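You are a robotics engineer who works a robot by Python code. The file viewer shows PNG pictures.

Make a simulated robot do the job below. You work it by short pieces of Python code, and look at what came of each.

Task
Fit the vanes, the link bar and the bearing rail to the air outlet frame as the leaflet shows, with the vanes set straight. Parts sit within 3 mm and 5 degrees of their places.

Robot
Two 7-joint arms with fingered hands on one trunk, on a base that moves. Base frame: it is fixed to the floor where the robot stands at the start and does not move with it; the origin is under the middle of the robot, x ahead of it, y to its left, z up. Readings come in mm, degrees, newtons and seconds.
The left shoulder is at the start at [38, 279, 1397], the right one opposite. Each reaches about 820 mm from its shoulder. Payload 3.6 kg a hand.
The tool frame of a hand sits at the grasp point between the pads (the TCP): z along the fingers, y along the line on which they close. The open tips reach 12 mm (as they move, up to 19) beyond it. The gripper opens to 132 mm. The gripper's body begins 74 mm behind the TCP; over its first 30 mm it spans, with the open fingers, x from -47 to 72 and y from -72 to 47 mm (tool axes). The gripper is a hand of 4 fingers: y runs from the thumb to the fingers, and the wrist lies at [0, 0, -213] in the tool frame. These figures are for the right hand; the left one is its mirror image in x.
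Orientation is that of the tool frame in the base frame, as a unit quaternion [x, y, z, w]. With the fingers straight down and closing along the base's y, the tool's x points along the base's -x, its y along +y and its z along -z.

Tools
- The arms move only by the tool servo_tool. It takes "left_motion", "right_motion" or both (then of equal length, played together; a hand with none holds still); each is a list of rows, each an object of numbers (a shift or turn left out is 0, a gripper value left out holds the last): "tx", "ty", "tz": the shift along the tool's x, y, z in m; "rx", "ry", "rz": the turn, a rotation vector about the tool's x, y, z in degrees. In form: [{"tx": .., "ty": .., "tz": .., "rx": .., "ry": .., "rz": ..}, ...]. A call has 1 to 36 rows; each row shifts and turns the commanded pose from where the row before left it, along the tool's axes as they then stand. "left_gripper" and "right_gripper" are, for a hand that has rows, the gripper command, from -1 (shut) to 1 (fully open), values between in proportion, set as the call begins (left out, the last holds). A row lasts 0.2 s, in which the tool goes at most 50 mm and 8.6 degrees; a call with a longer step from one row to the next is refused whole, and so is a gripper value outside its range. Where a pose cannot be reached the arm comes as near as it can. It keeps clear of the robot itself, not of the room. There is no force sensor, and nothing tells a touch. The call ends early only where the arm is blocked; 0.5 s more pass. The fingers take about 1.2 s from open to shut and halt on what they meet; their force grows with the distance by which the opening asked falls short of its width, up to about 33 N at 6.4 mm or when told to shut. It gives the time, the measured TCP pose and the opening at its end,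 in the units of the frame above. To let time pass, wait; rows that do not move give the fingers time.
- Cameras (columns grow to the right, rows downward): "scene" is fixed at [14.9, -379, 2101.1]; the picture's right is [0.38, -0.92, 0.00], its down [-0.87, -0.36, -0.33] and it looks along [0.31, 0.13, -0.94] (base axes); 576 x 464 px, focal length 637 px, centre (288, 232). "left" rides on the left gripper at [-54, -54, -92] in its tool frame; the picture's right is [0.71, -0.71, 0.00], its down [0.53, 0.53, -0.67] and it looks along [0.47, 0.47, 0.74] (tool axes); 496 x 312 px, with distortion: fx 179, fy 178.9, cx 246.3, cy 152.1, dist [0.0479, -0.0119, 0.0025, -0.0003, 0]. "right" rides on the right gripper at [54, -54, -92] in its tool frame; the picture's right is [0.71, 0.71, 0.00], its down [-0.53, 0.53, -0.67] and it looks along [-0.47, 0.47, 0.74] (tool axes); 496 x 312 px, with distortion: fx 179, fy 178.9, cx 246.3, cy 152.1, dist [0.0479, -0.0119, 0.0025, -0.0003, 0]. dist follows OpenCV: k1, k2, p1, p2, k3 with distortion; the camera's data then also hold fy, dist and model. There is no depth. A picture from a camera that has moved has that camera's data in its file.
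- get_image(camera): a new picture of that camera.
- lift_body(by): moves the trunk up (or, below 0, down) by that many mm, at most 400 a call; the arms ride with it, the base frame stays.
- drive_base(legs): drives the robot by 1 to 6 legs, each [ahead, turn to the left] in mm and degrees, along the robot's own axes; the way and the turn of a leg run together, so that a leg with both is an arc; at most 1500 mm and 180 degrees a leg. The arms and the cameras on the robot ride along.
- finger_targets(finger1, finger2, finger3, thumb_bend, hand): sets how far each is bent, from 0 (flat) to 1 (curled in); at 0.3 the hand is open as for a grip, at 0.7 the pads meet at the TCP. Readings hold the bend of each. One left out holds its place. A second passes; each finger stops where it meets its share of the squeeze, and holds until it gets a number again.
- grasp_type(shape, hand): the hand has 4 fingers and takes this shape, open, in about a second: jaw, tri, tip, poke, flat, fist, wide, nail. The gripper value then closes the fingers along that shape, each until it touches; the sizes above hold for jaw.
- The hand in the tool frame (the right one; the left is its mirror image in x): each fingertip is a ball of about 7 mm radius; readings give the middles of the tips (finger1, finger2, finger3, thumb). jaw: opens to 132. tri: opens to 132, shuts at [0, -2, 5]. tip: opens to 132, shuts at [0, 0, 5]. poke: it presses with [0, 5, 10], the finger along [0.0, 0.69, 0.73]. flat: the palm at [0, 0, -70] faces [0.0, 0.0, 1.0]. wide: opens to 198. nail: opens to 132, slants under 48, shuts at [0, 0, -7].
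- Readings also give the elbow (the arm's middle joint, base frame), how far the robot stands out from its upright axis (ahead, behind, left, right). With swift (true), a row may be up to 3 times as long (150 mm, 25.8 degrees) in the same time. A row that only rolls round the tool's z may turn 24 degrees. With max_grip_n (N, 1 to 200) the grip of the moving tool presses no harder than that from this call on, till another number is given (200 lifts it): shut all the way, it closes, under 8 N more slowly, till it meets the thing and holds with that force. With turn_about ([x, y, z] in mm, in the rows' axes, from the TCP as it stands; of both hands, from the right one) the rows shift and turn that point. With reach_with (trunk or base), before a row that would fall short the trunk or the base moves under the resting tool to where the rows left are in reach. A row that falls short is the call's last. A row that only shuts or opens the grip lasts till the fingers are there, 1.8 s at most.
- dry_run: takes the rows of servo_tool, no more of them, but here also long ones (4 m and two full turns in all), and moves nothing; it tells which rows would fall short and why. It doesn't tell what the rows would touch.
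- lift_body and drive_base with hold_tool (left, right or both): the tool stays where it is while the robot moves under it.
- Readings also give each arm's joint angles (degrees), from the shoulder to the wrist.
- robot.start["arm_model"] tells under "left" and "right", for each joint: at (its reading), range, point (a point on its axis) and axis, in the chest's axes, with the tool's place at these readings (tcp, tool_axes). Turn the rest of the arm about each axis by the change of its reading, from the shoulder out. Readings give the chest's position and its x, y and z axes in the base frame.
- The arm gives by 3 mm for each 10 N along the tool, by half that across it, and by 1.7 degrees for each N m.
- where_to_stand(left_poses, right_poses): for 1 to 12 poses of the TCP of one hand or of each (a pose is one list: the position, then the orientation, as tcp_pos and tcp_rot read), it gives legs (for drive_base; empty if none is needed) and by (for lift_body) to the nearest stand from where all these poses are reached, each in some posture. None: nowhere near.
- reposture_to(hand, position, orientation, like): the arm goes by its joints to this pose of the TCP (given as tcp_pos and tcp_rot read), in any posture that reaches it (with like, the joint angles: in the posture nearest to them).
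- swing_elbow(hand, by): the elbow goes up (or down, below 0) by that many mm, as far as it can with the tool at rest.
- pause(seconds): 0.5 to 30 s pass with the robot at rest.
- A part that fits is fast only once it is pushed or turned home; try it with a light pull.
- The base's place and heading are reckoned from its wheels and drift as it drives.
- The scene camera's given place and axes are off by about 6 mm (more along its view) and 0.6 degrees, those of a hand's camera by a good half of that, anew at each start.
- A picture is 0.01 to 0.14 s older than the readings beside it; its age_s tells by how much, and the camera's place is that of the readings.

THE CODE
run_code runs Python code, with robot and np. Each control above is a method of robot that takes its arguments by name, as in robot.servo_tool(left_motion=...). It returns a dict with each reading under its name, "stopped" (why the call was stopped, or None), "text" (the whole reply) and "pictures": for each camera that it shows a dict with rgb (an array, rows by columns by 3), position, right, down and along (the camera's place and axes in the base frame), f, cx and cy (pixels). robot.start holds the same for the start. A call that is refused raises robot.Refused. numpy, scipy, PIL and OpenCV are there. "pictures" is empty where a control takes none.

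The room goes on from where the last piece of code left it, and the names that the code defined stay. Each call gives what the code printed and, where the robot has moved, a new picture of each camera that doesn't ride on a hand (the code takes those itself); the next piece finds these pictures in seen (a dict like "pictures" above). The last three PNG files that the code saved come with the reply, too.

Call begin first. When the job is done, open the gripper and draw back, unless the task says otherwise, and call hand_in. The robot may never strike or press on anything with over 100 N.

Request:
begin()

```text
The code runs in /workdir/runs/start0.
clock: 0.0
left_tcp_pos: [419.3, -9.0, 1064.4]
left_tcp_rot: [0.0, 1.0, 0.0, 0.001]
left_gripper_width: 131.7
left_shape: jaw
left_bend: [0.3, 0.3, 0.3, 0.3]
left_fingertips: [[-74.0, -0.5, 4.7], [-0.5, 72.6, 5.2], [72.6, 0.1, 4.4], [0.9, -72.3, 4.8]]
left_joint angles: [65.3, 12.5, -64.6, 82.0, -116.0, 94.4, -13.7]
left_elbow: [325.7, 265.4, 1264.3]
right_tcp_pos: [291.4, -300.0, 1064.3]
right_tcp_rot: [-0.001, 1.0, 0.0, 0.001]
right_gripper_width: 132.0
right_shape: jaw
right_bend: [0.3, 0.3, 0.3, 0.3]
right_fingertips: [[71.7, 0.3, 4.8], [-0.3, 72.0, 5.1], [-71.7, 0.1, 5.1], [0.0, -72.6, 5.4]]
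right_joint angles: [11.9, 47.0, -21.1, 134.2, 54.6, -114.1, -37.5]
right_elbow: [105.7, -501.9, 1177.0]
trunk travel left (down, up): [-661.0, 15.0]
robot x, y, heading: [-2.7, 0.3, -0.1]
stands out: [500.0, 250.0, 351.0, 575.0]
chest position: [0.9, 0.2, 1384.4]
chest axes: [[1.0, 0.0, -0.0005], [0.0, 1.0, 0.0], [0.0005, 0.0, 1.0]]
at 0 s; pictures: scene
```

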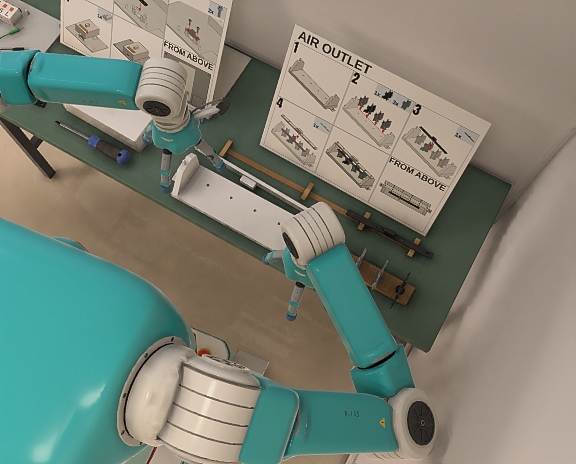

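```python
from PIL import Image
import cv2, json
print(robot.start.keys())
print({k:v for k,v in robot.start.items() if k not in ('pictures','text')})
def save(p,name,s=2):
    im=Image.fromarray(p['rgb']); im=im.resize((im.width*s,im.height*s),Image.LANCZOS); im.save(name)
save(robot.start['pictures']['scene'],'s.png',3)
for c in ('left','right'):
    r=robot.get_image(camera=c)
    print({k:v for k,v in r['pictures'][c].items() if k!='rgb'})
    save(r['pictures'][c],c+'.png',2)
```

```text
dict_keys(['stopped', 'text', 'clock', 'left_tcp_pos', 'left_tcp_rot', 'left_gripper_width', 'left_shape', 'left_bend', 'left_fingertips', 'left_joint angles', 'left_elbow', 'right_tcp_pos', 'right_tcp_rot', 'right_gripper_width', 'right_shape', 'right_bend', 'right_fingertips', 'right_joint angles', 'right_elbow', 'trunk travel left (down, up)', 'robot x, y, heading', 'stands out', 'chest position', 'chest axes', 'pictures', 'arm_model'])
{'stopped': None, 'clock': 0.0, 'left_tcp_pos': [419.3, -9.0, 1064.4], 'left_tcp_rot': [0.0, 1.0, 0.0, 0.001], 'left_gripper_width': 131.7, 'left_shape': 'jaw', 'left_bend': [0.3, 0.3, 0.3, 0.3], 'left_fingertips': [[-74.0, -0.5, 4.7], [-0.5, 72.6, 5.2], [72.6, 0.1, 4.4], [0.9, -72.3, 4.8]], 'left_joint angles': [65.3, 12.5, -64.6, 82.0, -116.0, 94.4, -13.7], 'left_elbow': [325.7, 265.4, 1264.3], 'right_tcp_pos': [291.4, -300.0, 1064.3], 'right_tcp_rot': [-0.001, 1.0, 0.0, 0.001], 'right_gripper_width': 132.0, 'right_shape': 'jaw', 'right_bend': [0.3, 0.3, 0.3, 0.3], 'right_fingertips': [[71.7, 0.3, 4.8], [-0.3, 72.0, 5.1], [-71.7, 0.1, 5.1], [0.0, -72.6, 5.4]], 'right_joint angles': [11.9, 47.0, -21.1, 134.2, 54.6, -114.1, -37.5], 'right_elbow': [105.7, -501.9, 1177.0], 'trunk travel left (down, up)': [-661.0, 15.0], 'robot x, y, heading': [-2.7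, 0.3, -0.1], 'stands out': [500.0, 250.0, 351.0, 575.0], 'chest position': [0.9, 0.2, 1384.4], 'chest axes': [[1.0, 0.0, -0.0005], [0.0, 1.0, 0.0], [0.0005, 0.0, 1.0]], 'arm_model': {'left': {'at': [65.34, 12.47, -64.57, 82.0, -115.98, 94.38, -13.71], 'range': [[-66.0, 170.0], [-23.0, 147.0], [-147.0, 147.0], [2.0, 144.0], [-164.0, 164.0], [-115.0, 115.0], [-172.0, 172.0]], 'point': [[19.0, 214.6, 1.5], [37.2, 279.2, 12.7], [122.0, 283.4, -26.7], [323.2, 264.3, -114.7], [370.7, 180.4, -120.3], [417.0, -9.3, -105.3], [417.1, -9.3, -160.3]], 'axis': [[0.0002, -0.9554, -0.2955], [0.4167, -0.2685, 0.8685], [-0.906, -0.0443, 0.421], [-0.4083, -0.1707, -0.8967], [-0.2367, 0.9686, -0.0766], [0.9714, 0.2375, 0.0009], [-0.001, 0.0, 1.0]], 'slides': [False, False, False, False, False, False, False], 'tcp': [417.2, -9.3, -318.2], 'tool_axes': [[-1.0, -0.0004, -0.001], [-0.0004, 1.0, 0.0], [0.001, 0.0, -1.0]]}, 'right': {'at': [11.86, 47.0, -21.12, 134.25, 54.56, -114.13, -37.51], 'range': [[-66.0, 170.0], [-23.0, 147.0], [-147.0, 147.0], [2.0, 144.0], [-164.0, 164.0], [-115.0, 115.0], [-172.0, 172.0]], 'point': [[19.0, -214.5, 1.5], [23.1, -282.4, 1.9], [39.8, -350.4, -60.2], [106.6, -500.1, -207.5], [180.9, -442.3, -185.2], [289.7, -300.5, -105.1], [289.7, -300.5, -160.1]], 'axis': [[-0.0002, -0.9553, 0.2956], [-0.9785, -0.0608, -0.1971], [0.1789, -0.7259, -0.6641], [0.2568, -0.6172, 0.7437], [0.5556, 0.724, 0.4089], [0.7932, -0.609, 0.0004], [0.0005, -0.0001, -1.0]], 'slides': [False, False, False, False, False, False, False], 'tcp': [289.8, -300.6, -318.0], 'tool_axes': [[-1.0, 0.0001, -0.0005], [0.0001, 1.0, -0.0001], [0.0005, -0.0001, -1.0]]}}}
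{'position': array([ 472.4,  -62.9, 1155. ]), 'right': array([-0.7073, -0.7069,  0.0013]), 'down': array([-0.525 ,  0.5265,  0.6687]), 'along': array([-0.4733,  0.4723, -0.7435]), 'f': 179.0, 'cx': 246.3, 'cy': 152.1, 'fy': 178.9, 'dist': array([ 0.0479, -0.0119,  0.0025, -0.0003,  0.    ]), 'model': 'radial', 'age_s': 0.082}
{'position': array([ 237.9, -352.9, 1156.5]), 'right': array([-7.072e-01,  7.070e-01,  2.000e-04]), 'down': array([0.5259, 0.5259, 0.6685]), 'along': array([ 0.4725,  0.4728, -0.7438]), 'f': 179.0, 'cx': 246.3, 'cy': 152.1, 'fy': 178.9, 'dist': array([ 0.0479, -0.0119,  0.0025, -0.0003,  0.    ]), 'model': 'radial', 'age_s': 0.086}
at 0 s; pictures: s.png, left.png, right.png
```

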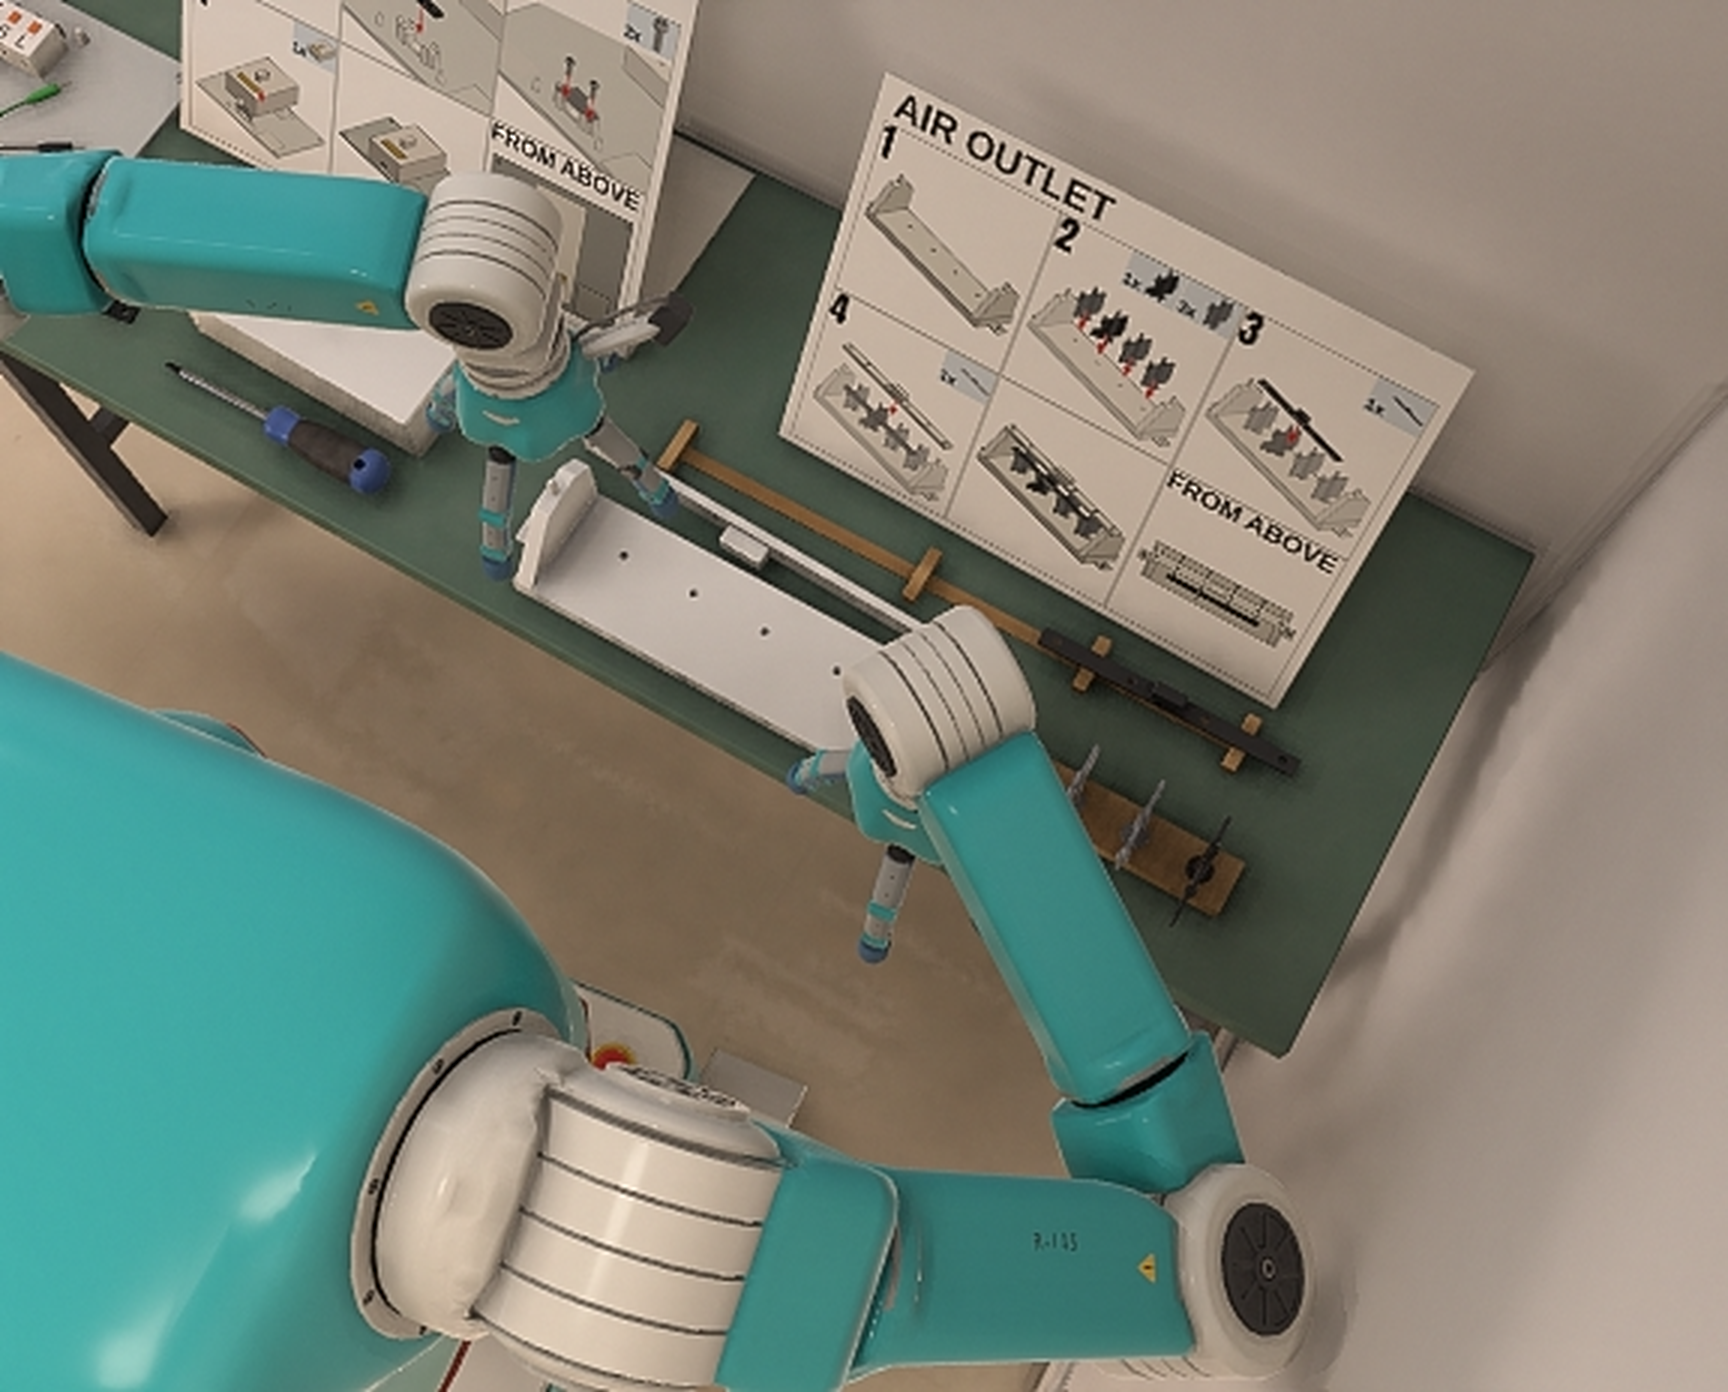

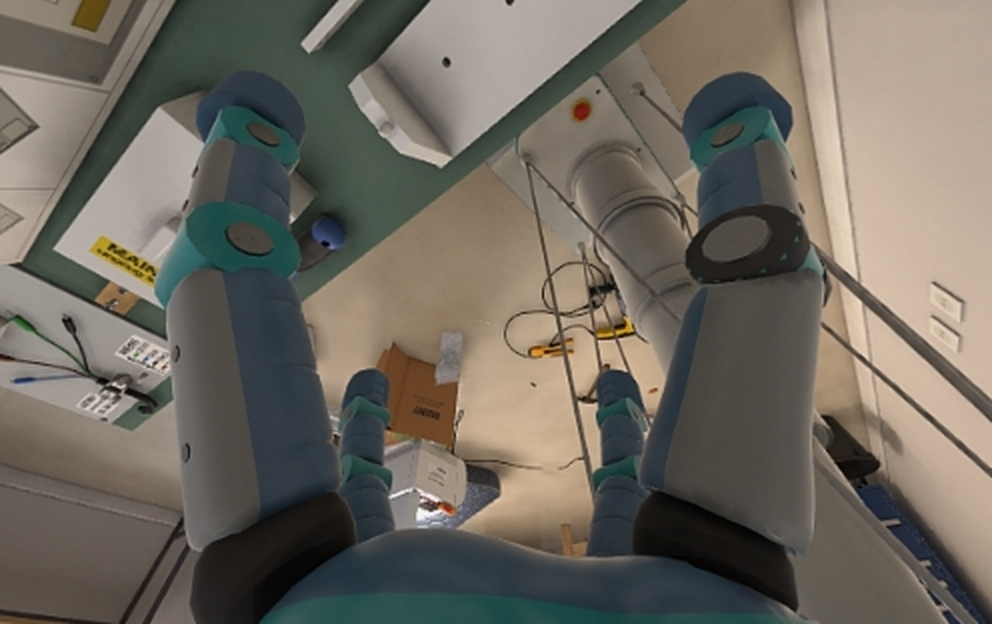

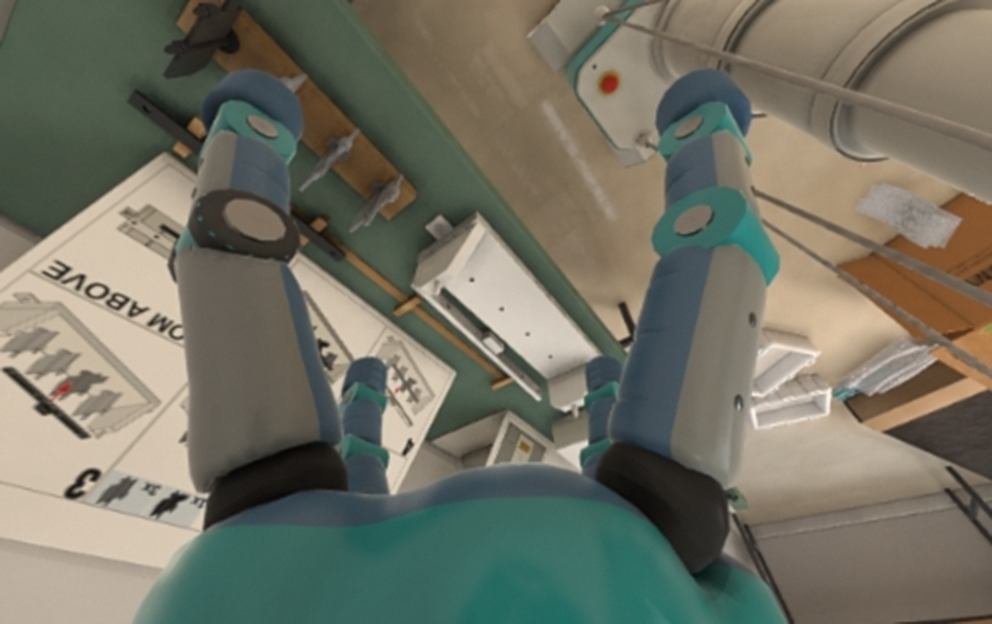

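```python
from scipy.spatial.transform import Rotation as Rot
ST=dict(robot.start)
def upd(r):
    for k,v in r.items():
        if k not in('pictures','text'): ST[k]=v
    return r
def pose(h):
    return np.array(ST[h+'_tcp_pos'],float), Rot.from_quat(ST[h+'_tcp_rot']).as_matrix()
def ray(p,u,v):
    if 'dist' in p and p['dist'] is not None:
        K=np.array([[p['f'],0,p['cx']],[0,p.get('fy',p['f']),p['cy']],[0,0,1]])
        x,y=cv2.undistortPointsIter(np.array([[[u,v]]],float),K,np.array(p['dist'],float),None,None,(3,50,1e-9))[0,0]
    else:
        x,y=(u-p['cx'])/p['f'],(v-p['cy'])/p['f']
    d=np.array(p['along'])+x*np.array(p['right'])+y*np.array(p['down'])
    return np.array(p['position'],float), d/np.linalg.norm(d)
def proj(p,P):
    P=np.atleast_2d(np.array(P,float))-np.array(p['position'])
    z=P@np.array(p['along']); x=P@np.array(p['right'])/z; y=P@np.array(p['down'])/z
    if 'dist' in p and p['dist'] is not None:
        k1,k2,p1,p2,k3=p['dist']; r2=x*x+y*y; f=1+k1*r2+k2*r2*r2+k3*r2**3
        x,y=x*f+2*p1*x*y+p2*(r2+2*x*x), y*f+p1*(r2+2*y*y)+2*p2*x*y
    return np.stack([p['cx']+p['f']*x,p['cy']+p.get('fy',p['f'])*y],-1)
def onz(p,u,v,z):
    o,d=ray(p,u,v); return o+d*(z-o[2])/d[2]
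def tri(obs):
    A=np.zeros((3,3));b=np.zeros(3);rs=[]
    for p,u,v in obs:
        o,d=ray(p,u,v);M=np.eye(3)-np.outer(d,d);A+=M;b+=M@o;rs.append((o,M))
    X=np.linalg.solve(A,b)
    return X,[round(float(np.linalg.norm(M@(X-o))),2) for o,M in rs]
PIC={}
def snap(c,name=None):
    r=upd(robot.get_image(camera=c)); p=dict(r['pictures'][c])
    if c!='scene': p['tcp']=pose(c)
    p['cam']=c
    if name: PIC[name]=p
    return p
S0=robot.start['pictures']['scene']
L0=snap('left','L0');R0=snap('right','R0')
print({k:v for k,v in S0.items() if k!='rgb'})
np.set_printoptions(precision=1,suppress=True)
# holes
print(tri([(S0,624/3,555/3),(L0,446/2,62/2),(R0,549/2,357/2)]))
print(tri([(S0,693/3,593/3),(L0,509/2,1/2),(R0,527/2,334/2)]))
print(tri([(S0,765/3,631/3),(R0,501/2,308/2)]))
print(tri([(S0,836/3,670/3),(R0,471/2,280/2)]))
print('leaflet corner', tri([(S0,1278/3,708/3),(R0,166/2,153/2)]))
print('leaflet corner', tri([(S0,780/3,435/3),(R0,456/2,372/2)]))
```

```text
{'position': array([  14.9, -379. , 2101.1]), 'right': array([ 0.3844, -0.9232,  0.    ]), 'down': array([-0.8703, -0.3623, -0.3336]), 'along': array([ 0.308 ,  0.1282, -0.9427]), 'f': 637.4, 'cx': 288.0, 'cy': 232.0, 'age_s': 0.079}
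(array([466.2,  -3.3, 818.7]), [2.61, 2.95, 3.38])
(array([457.4, -62.3, 818.6]), [3.04, 3.03, 3.26])
(array([ 457. , -117.4,  806.2]), [0.41, 0.41])
(array([ 449.4, -177.4,  806.9]), [1.21, 1.21])
leaflet corner (array([ 545.8, -481.1,  800.5]), [0.33, 0.33])
leaflet corner (array([610.6, -62.6, 798.5]), [0.67, 0.67])
at 0 s; pictures: none, as the robot has not moved
```

```python
for z in (950,1000,1020,1040,1060):
    a=onz(S0,885/3,73/3,z);b=onz(S0,1474/3,372/3,z);print(z,a,b,np.linalg.norm(a-b))
RD=np.diag([-1.,1,-1])
def Rz(d): return Rot.from_euler('z',d,degrees=True).as_matrix()
def Ry(d): return Rot.from_euler('y',d,degrees=True).as_matrix()
def Rx(d): return Rot.from_euler('x',d,degrees=True).as_matrix()
def down(yaw): return Rz(yaw)@RD
CMD={h:pose(h) for h in('left','right')}
def mkrows(p0,R0_,p1,R1,step=30,rstep=7,n=None):
    rv=Rot.from_matrix(R0_.T@R1).as_rotvec()
    d=np.array(p1,float)-p0
    if n is None: n=max(1,int(np.ceil(np.linalg.norm(d)/step-1e-6)),int(np.ceil(np.degrees(np.linalg.norm(rv))/rstep-1e-6)))
    rows=[];R=R0_.copy();dR=Rot.from_rotvec(rv/n).as_matrix()
    for i in range(n):
        t=R.T@d/n/1000; r=np.degrees(rv/n)
        rows.append(dict(tx=float(t[0]),ty=float(t[1]),tz=float(t[2]),rx=float(r[0]),ry=float(r[1]),rz=float(r[2])))
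        R=R@dR
    return rows
def show(h):
    p,R=pose(h);pc,Rc=CMD[h]
    e=np.degrees(Rot.from_matrix(R@Rc.T).as_rotvec())
    print(h,'pos',p,'err',p-pc,'rerr',np.round(e,2),'w',ST[h+'_gripper_width'],'j',np.array(ST[h+'_joint angles']),'stop',ST['stopped'])
def move(h,p=None,R=None,g=None,step=30,rstep=7,quiet=False,extra=0,**kw):
    p0,R0_=CMD[h]
    p=p0.copy() if p is None else np.array(p,float); R=R0_ if R is None else R
    rows=mkrows(p0,R0_,p,R,step,rstep)+[dict(tx=0.0)]*extra
    while rows:
        a={h+'_motion':rows[:36]}; rows=rows[36:]
        if g is not None: a[h+'_gripper']=float(g)
        r=upd(robot.servo_tool(**a,**kw))
        if r['stopped']:
            print('STOPPED',r['text'][:600]); CMD[h]=pose(h); return r
    CMD[h]=(p,R)
    if not quiet: show(h)
    return r
def dry(h,p,R):
    p0,R0_=CMD[h]
    r=robot.dry_run(**{h+'_motion':mkrows(p0,R0_,p,R,45,8)[:36]}); print(r['text'][:700]); return r
dry('right',[430,-330,1064],down(-54))
dry('left',[430,100,1064],down(-135))
```

```text
950 [837.2 -53.1 950. ] [ 765.8 -515.3  950. ] 467.6243056771772
1000 [ 801.5  -67.3 1000. ] [ 733.2 -509.4 1000. ] 447.3122430554598
1020 [ 787.2  -73.  1020. ] [ 720.1 -507.  1020. ] 439.1874180067728
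1040 [ 772.9  -78.6 1040. ] [ 707.1 -504.6 1040. ] 431.06259295808593
1060 [ 758.6  -84.3 1060. ] [ 694.1 -502.3 1060. ] 422.937767909399
every row is in reach
right fingertips at the last pose, as now bent (base frame): [[387.0, -273.0, 1060.0], [487.0, -289.0, 1059.0], [471.0, -389.0, 1059.0], [370.0, -374.0, 1060.0]]
every row is in reach
left fingertips at the last pose, as now bent (base frame): [[377.0, 48.0, 1060.0], [480.0, 48.0, 1060.0], [480.0, 151.0, 1060.0], [377.0, 151.0, 1060.0]]
at 0 s; pictures: scene
```

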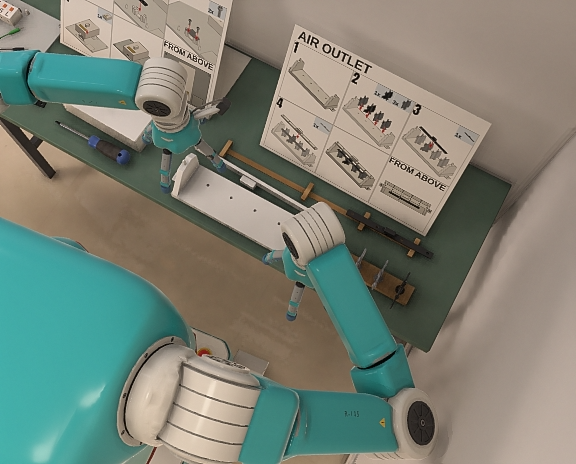

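```python
LBL=np.array([610.6,-62.6,799]);LBR=np.array([545.8,-481.1,799]);LTL=np.array([758.6,-84.3,1058])
lu=(LBR-LBL)/np.linalg.norm(LBR-LBL); lv=LBL-LTL; lv-=lu*(lv@lu); lv/=np.linalg.norm(lv); ln=np.cross(lv,lu); print(ln*100)
def rect(p,O,u,v,w,h,s=3,interp=cv2.INTER_CUBIC):
    xs=(np.arange(int(w*s))+.5)/s; ys=(np.arange(int(h*s))+.5)/s
    X,Y=np.meshgrid(xs,ys); P=np.array(O)+X[...,None]*np.array(u)+Y[...,None]*np.array(v)
    P=P.reshape(-1,3)
    uv=proj(p,P); 
    Q=P-np.array(p['position']); z=Q@np.array(p['along'])
    bad=(z<=0.3*np.linalg.norm(Q,axis=1)); uv[bad]=-100
    uv=uv.reshape(X.shape+(2,)).astype(np.float32)
    return cv2.remap(np.ascontiguousarray(p['rgb']),uv[...,0],uv[...,1],interp)
def sv(a,name): Image.fromarray(a).save(name)
move('left',[400,150,1080],down(0))
move('right',[500,-300,1050],down(-54))
upd(robot.grasp_type(shape='wide',hand='right'))
p=snap('right','R1'); save(p,'a.png',2)
sv(rect(p,LTL,lu,lv,424,300,3),'b.png')
sv(rect(S0,LTL,lu,lv,424,300,3),'c.png')
```

```text
[-85.6  13.3  50. ]
left pos [ 399.2  148.5 1079.3] err [-0.8 -1.5 -0.7] rerr [ 0.  -0.1  0. ] w 131.7 j [  55.6   39.3  -59.8  108.4 -112.    96.2  -16.5] stop None
right pos [ 499.8 -300.1 1050.9] err [-0.2 -0.1  0.9] rerr [ 0.1  0.2 -0.1] w 132.0 j [ 43.4  41.7 -36.4  84.9  58.1 -98.7  -0.5] stop None
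at 6 s; pictures: scene, a.png, b.png, c.png
```

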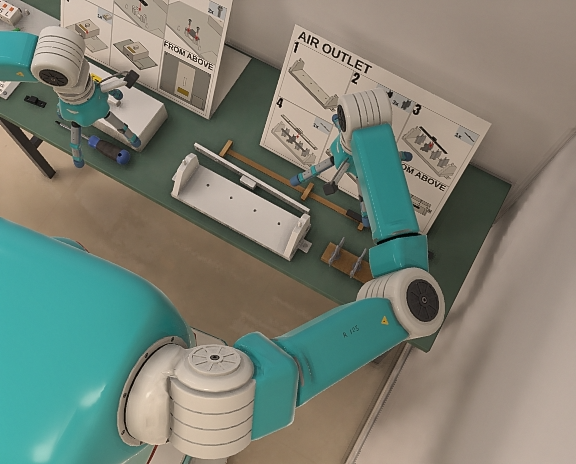

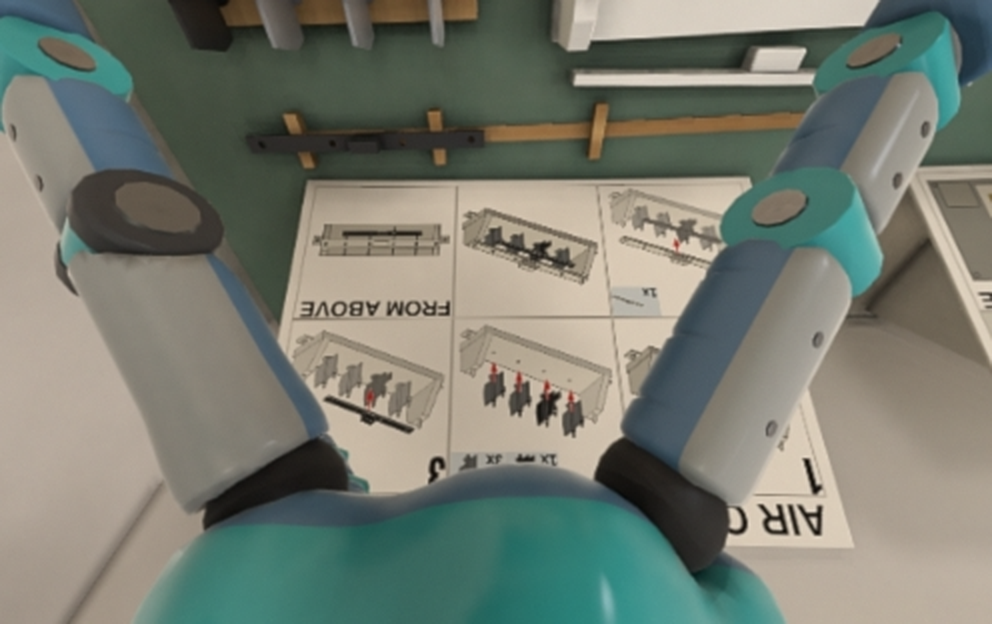

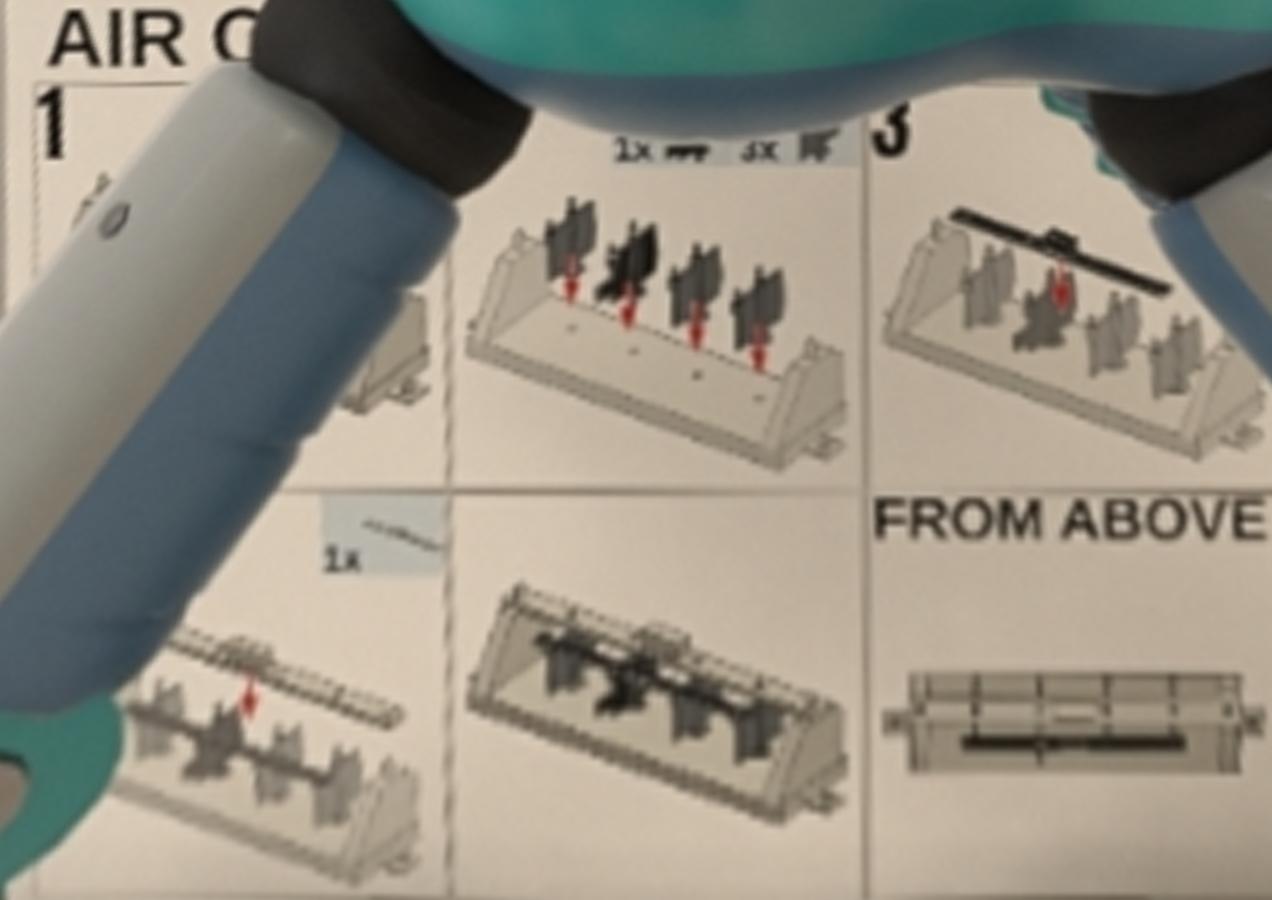

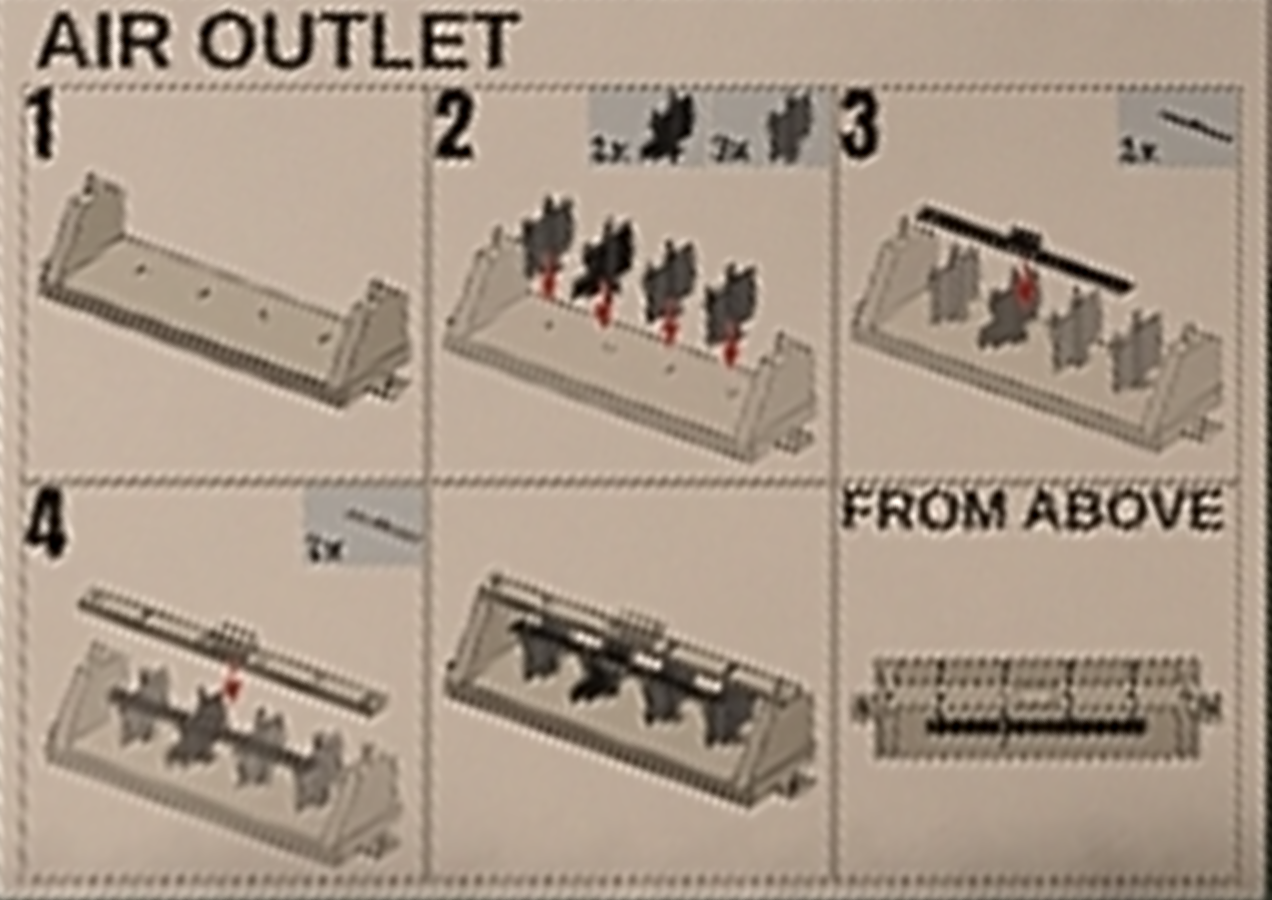

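```python
CAMOFF={'right':np.array([54,-54,-92.]),'left':np.array([-54,-54,-92.])}
CAMAL={'right':np.array([-.473,.473,.7435]),'left':np.array([.473,.473,.7435])}
def lookpose(h,T,D,R): return np.array(T)-D*(R@CAMAL[h])-R@CAMOFF[h]
def tips(h,p,R): return p+np.array(ST[h+'_fingertips'])@R.T
Rl=Rot.from_rotvec(lu*np.radians(35)).as_matrix()@down(-54)
print(Rl[:,2]*100, Rl@CAMAL['right']*100)
for (a,b) in [(212,95),(350,95),(350,235),(212,235),(80,235),(80,95)]:
    T=LTL+a*lu+b*lv
    for D in (125,):
        p=lookpose('right',T,D,Rl); t=tips('right',p,Rl)
        print(a,b,p,(t-LTL)@ln,t[:,2], t[:,0])
```

```text
[ 56.7  -8.8 -81.9] [ 96.3 -15.1 -22.5]
212 95 [ 672.8 -285.5  972.3] [ 50.5 -12.5 -12.1  46.4] [ 944.2 1028.7 1027.7  943.1] [614.9 735.  711.3 596.9]
350 95 [ 651.7 -421.9  972.3] [ 50.5 -12.5 -12.1  46.4] [ 944.2 1028.7 1027.7  943.1] [593.7 713.9 690.2 575.8]
350 235 [ 582.5 -411.2  851.1] [ 50.5 -12.5 -12.1  46.4] [823.  907.4 906.4 821.9] [524.6 644.7 621.  506.6]
212 235 [ 603.6 -274.8  851.1] [ 50.5 -12.5 -12.1  46.4] [823.  907.4 906.4 821.9] [545.7 665.8 642.2 527.7]
80 235 [ 623.8 -144.4  851.1] [ 50.5 -12.5 -12.1  46.4] [823.  907.4 906.4 821.9] [565.9 686.  662.4 547.9]
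80 95 [ 693.  -155.1  972.3] [ 50.5 -12.5 -12.1  46.4] [ 944.2 1028.7 1027.7  943.1] [635.1 755.2 731.5 617.1]
at 6 s; pictures: none, as the robot has not moved
```

```python
Rl=Rot.from_rotvec(lu*np.radians(55)).as_matrix()@down(-54)
print(Rl[:,2]*100)
PL=[]
for (a,b) in [(212,55),(350,55),(350,175),(212,175),(80,175),(80,55)]:
    p=LTL+a*lu+b*lv+ln*28; t=tips('right',p,Rl); PL.append(p)
    print(a,b,p,(t-LTL)@ln,t[:,2], t[:,0], 'cam',p+Rl@CAMOFF['right'])
    dry('right',p,Rl)
```

```text
[ 81.  -12.5 -57.4]
212 55 [ 675.  -285.9 1024.4] [51.4 38.1 38.  48. ] [ 974.  1094.9 1093.6  974.3] [630.8 715.1 691.9 612.9] cam [ 557.3 -267.4 1014.6]
every row is in reach
right fingertips at the last pose, as now bent (base frame): [[630.0, -206.0, 975.0], [713.0, -219.0, 1096.0], [690.0, -364.0, 1095.0], [607.0, -351.0, 974.0]]
350 55 [ 653.9 -422.3 1024.4] [51.4 38.1 38.  48. ] [ 974.  1094.9 1093.6  974.3] [609.6 693.9 670.7 591.8] cam [ 536.2 -403.8 1014.6]
every row is in reach
right fingertips at the last pose, as now bent (base frame): [[609.0, -342.0, 975.0], [691.0, -355.0, 1096.0], [668.0, -501.0, 1095.0], [586.0, -487.0, 974.0]]
350 175 [ 594.6 -413.1  920.5] [51.4 38.1 38.  48. ] [870.1 991.  989.7 870.4] [550.3 634.6 611.4 532.5] cam [ 476.9 -394.6  910.7]
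every row is in reach
right fingertips at the last pose, as now bent (base frame): [[549.0, -333.0, 871.0], [632.0, -346.0, 992.0], [609.0, -492.0, 992.0], [526.0, -478.0, 871.0]]
212 175 [ 615.7 -276.7  920.5] [51.4 38.1 38.  48. ] [870.1 991.  989.7 870.4] [571.4 655.8 632.5 553.6] cam [ 498.  -258.2  910.7]
every row is in reach
right fingertips at the last pose, as now bent (base frame): [[571.0, -197.0, 871.0], [653.0, -210.0, 992.0], [630.0, -355.0, 991.0], [548.0, -342.0, 870.0]]
80 175 [ 635.9 -146.3  920.5] [51.4 38.1 38.  48. ] [870.1 991.  989.7 870.4] [591.6 676.  652.7 573.8] cam [ 518.2 -127.8  910.7]
every row is in reach
right fingertips at the last pose, as now bent (base frame): [[591.0, -66.0, 871.0], [674.0, -80.0, 992.0], [651.0, -225.0, 991.0], [568.0, -211.0, 870.0]]
80 55 [ 695.2 -155.4 1024.4] [51.4 38.1 38.  48. ] [ 974.  1094.9 1093.6  974.3] [651.  735.3 712.  633.1] cam [ 577.5 -136.9 1014.6]
every row is in reach
right fingertips at the last pose, as now bent (base frame): [[651.0, -75.0, 974.0], [733.0, -89.0, 1095.0], [710.0, -234.0, 1095.0], [628.0, -221.0, 974.0]]
at 6 s; pictures: scene
```

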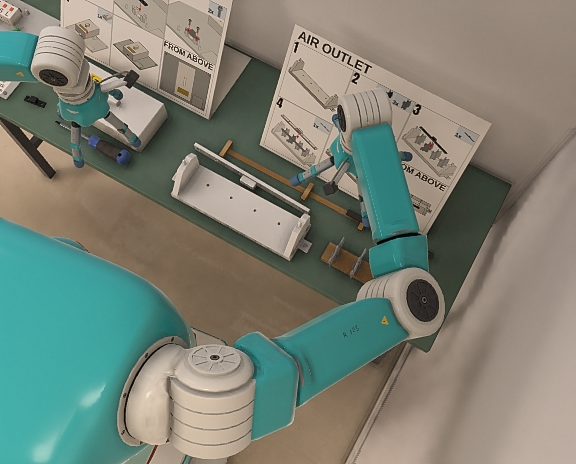

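```python
move('right',[560,-290,1040],Rl)
move('right',PL[0],Rl); p=snap('right','P2'); save(p,'a.png',2)
sv(rect(p,LTL+140*lu+20*lv,lu,lv,150,150,7),'b.png')
move('right',PL[1],Rl); p=snap('right','P3')
sv(rect(p,LTL+278*lu+20*lv,lu,lv,150,150,7),'c.png')
```

```text
right pos [ 559.7 -292.1 1040.7] err [-0.3 -2.1  0.7] rerr [-0.1  0.  -0.1] w 195.9 j [ 25.6  41.1 -42.5 102.4  -1.8 -64.   22.5] stop None
right pos [ 672.9 -288.4 1024.5] err [-2.1 -2.5  0.1] rerr [-0.1  0.1 -0.2] w 196.0 j [ 40.8  30.8 -44.1  69.2   3.  -48.4  18. ] stop None
right pos [ 653.4 -423.1 1023.9] err [-0.5 -0.8 -0.5] rerr [-0.2  0.1  0. ] w 196.0 j [ 35.4  46.6 -43.1  71.2  14.9 -36.2  12.6] stop None
at 11 s; pictures: scene, a.png, b.png, c.png
```

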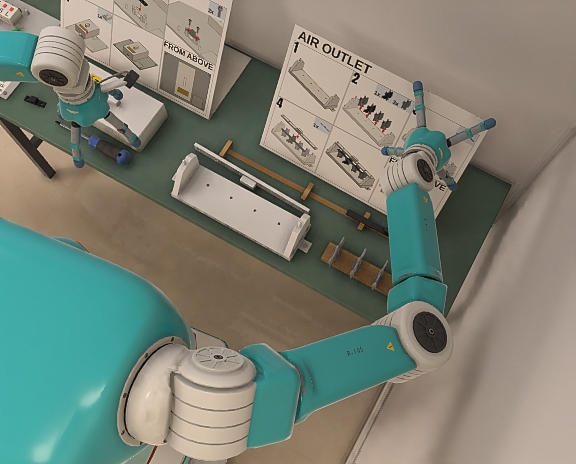

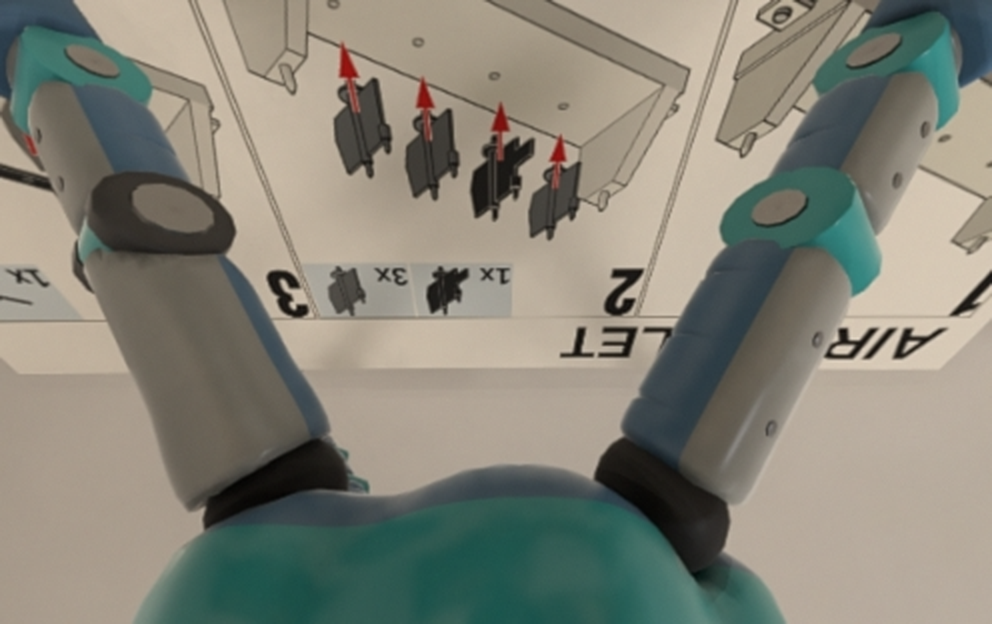

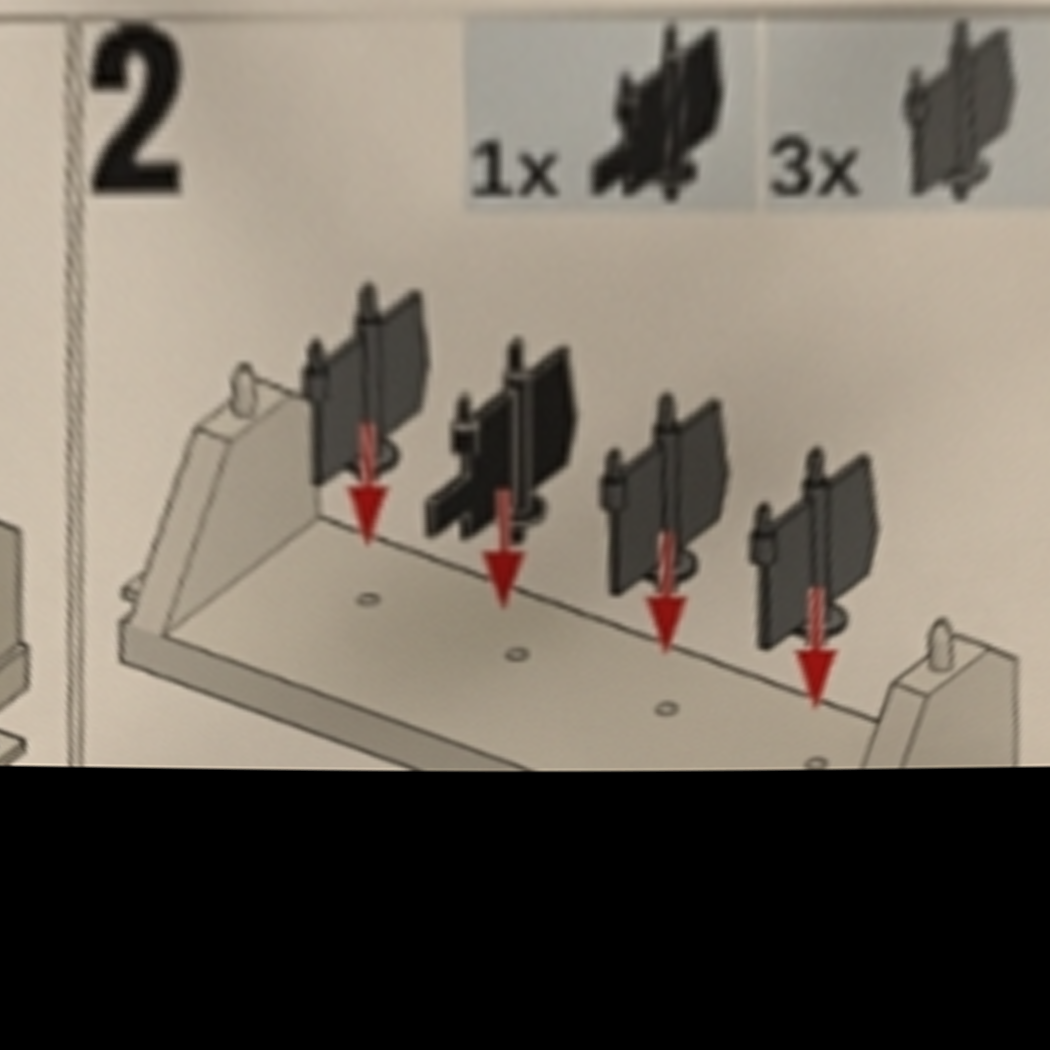

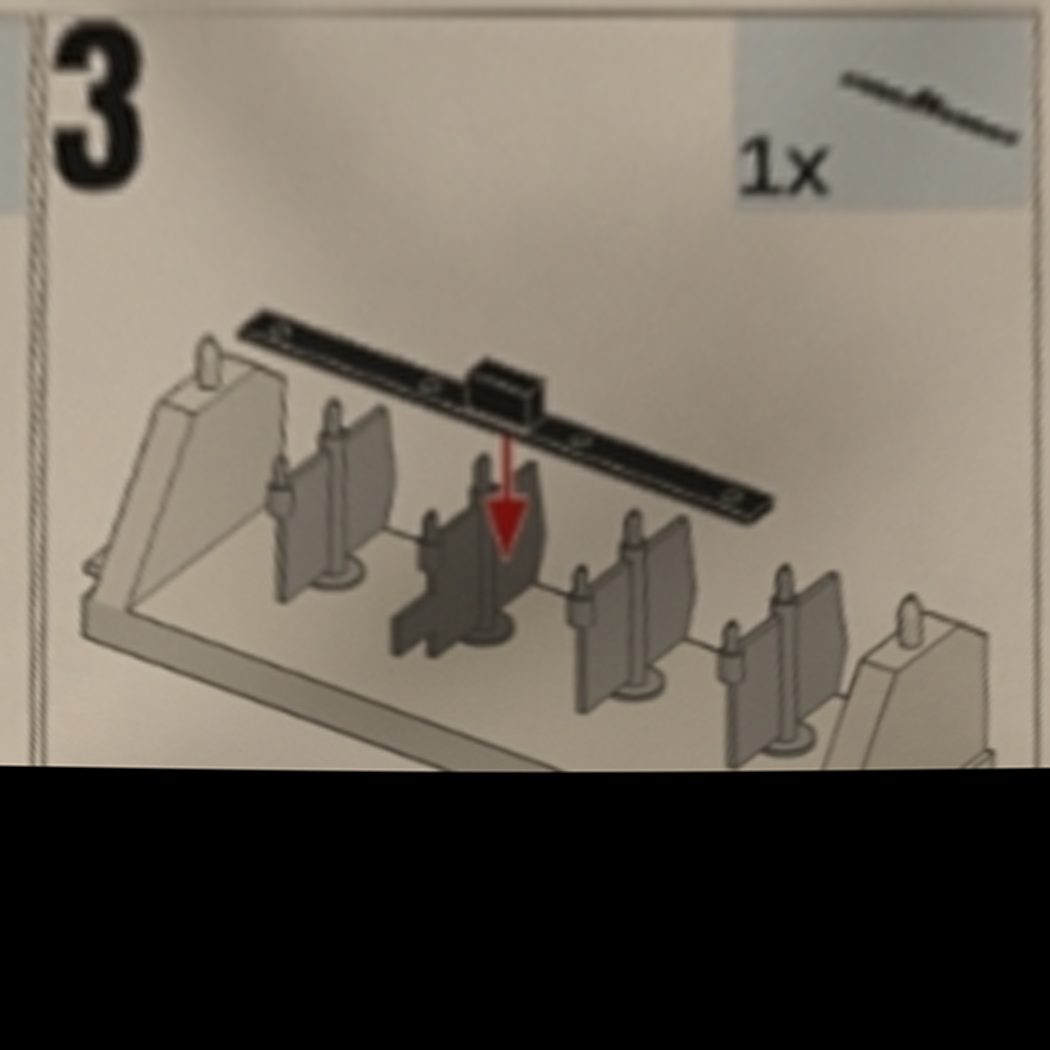

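```python
Rl2=Rot.from_rotvec(lu*np.radians(42)).as_matrix()@down(-54)
move('right',PL[1]+ln*30,Rl2)
ims=[]
for i,(a,b) in enumerate([(350,185),(212,185),(80,185)]):
    P=LTL+a*lu+b*lv+ln*42; t=tips('right',P,Rl2); print((t-LTL)@ln,t[:,2],P+Rl2@CAMOFF['right'])
    move('right',P,Rl2); p=snap('right','P%d'%(6-i))
    sv(rect(p,LTL+(a-72)*lu+155*lv,lu,lv,150,145,7),'abc'[i]+'.png')
```

```text
right pos [ 625.8 -419.6 1037.2] err [-2.4 -1.3 -2.2] rerr [-0.1  0.2 -0.2] w 196.0 j [ 40.   52.7 -46.9  77.6  35.8 -48.9   3.5] stop None
[81.  36.3 36.1 80.7] [882.5 981.5 980.8 882.3] [ 460.8 -392.1  936.1]
right pos [ 578.4 -412.6  918.1] err [ 0.7 -2.1 -0.7] rerr [-0.1 -0.  -0.2] w 196.0 j [ 29.   44.9 -47.4  70.8  20.7 -37.9  10.5] stop None
[81.  36.3 36.1 80.7] [882.5 981.5 980.8 882.3] [ 481.9 -255.7  936.1]
right pos [ 599.1 -274.8  919.3] err [ 0.3 -0.7  0.5] rerr [-0.1  0.2 -0.2] w 196.0 j [ 34.6  29.6 -49.4  69.2   9.1 -50.3  18.4] stop None
[81.  36.3 36.1 80.7] [882.5 981.5 980.8 882.3] [ 502.1 -125.3  936.1]
right pos [ 618.6 -144.9  918.6] err [-0.4 -1.3 -0.2] rerr [-0.1  0.2 -0.2] w 196.0 j [ 43.2  10.4 -50.7  52.2   1.6 -53.1  23.2] stop None
at 16 s; pictures: scene, a.png, b.png, c.png
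```

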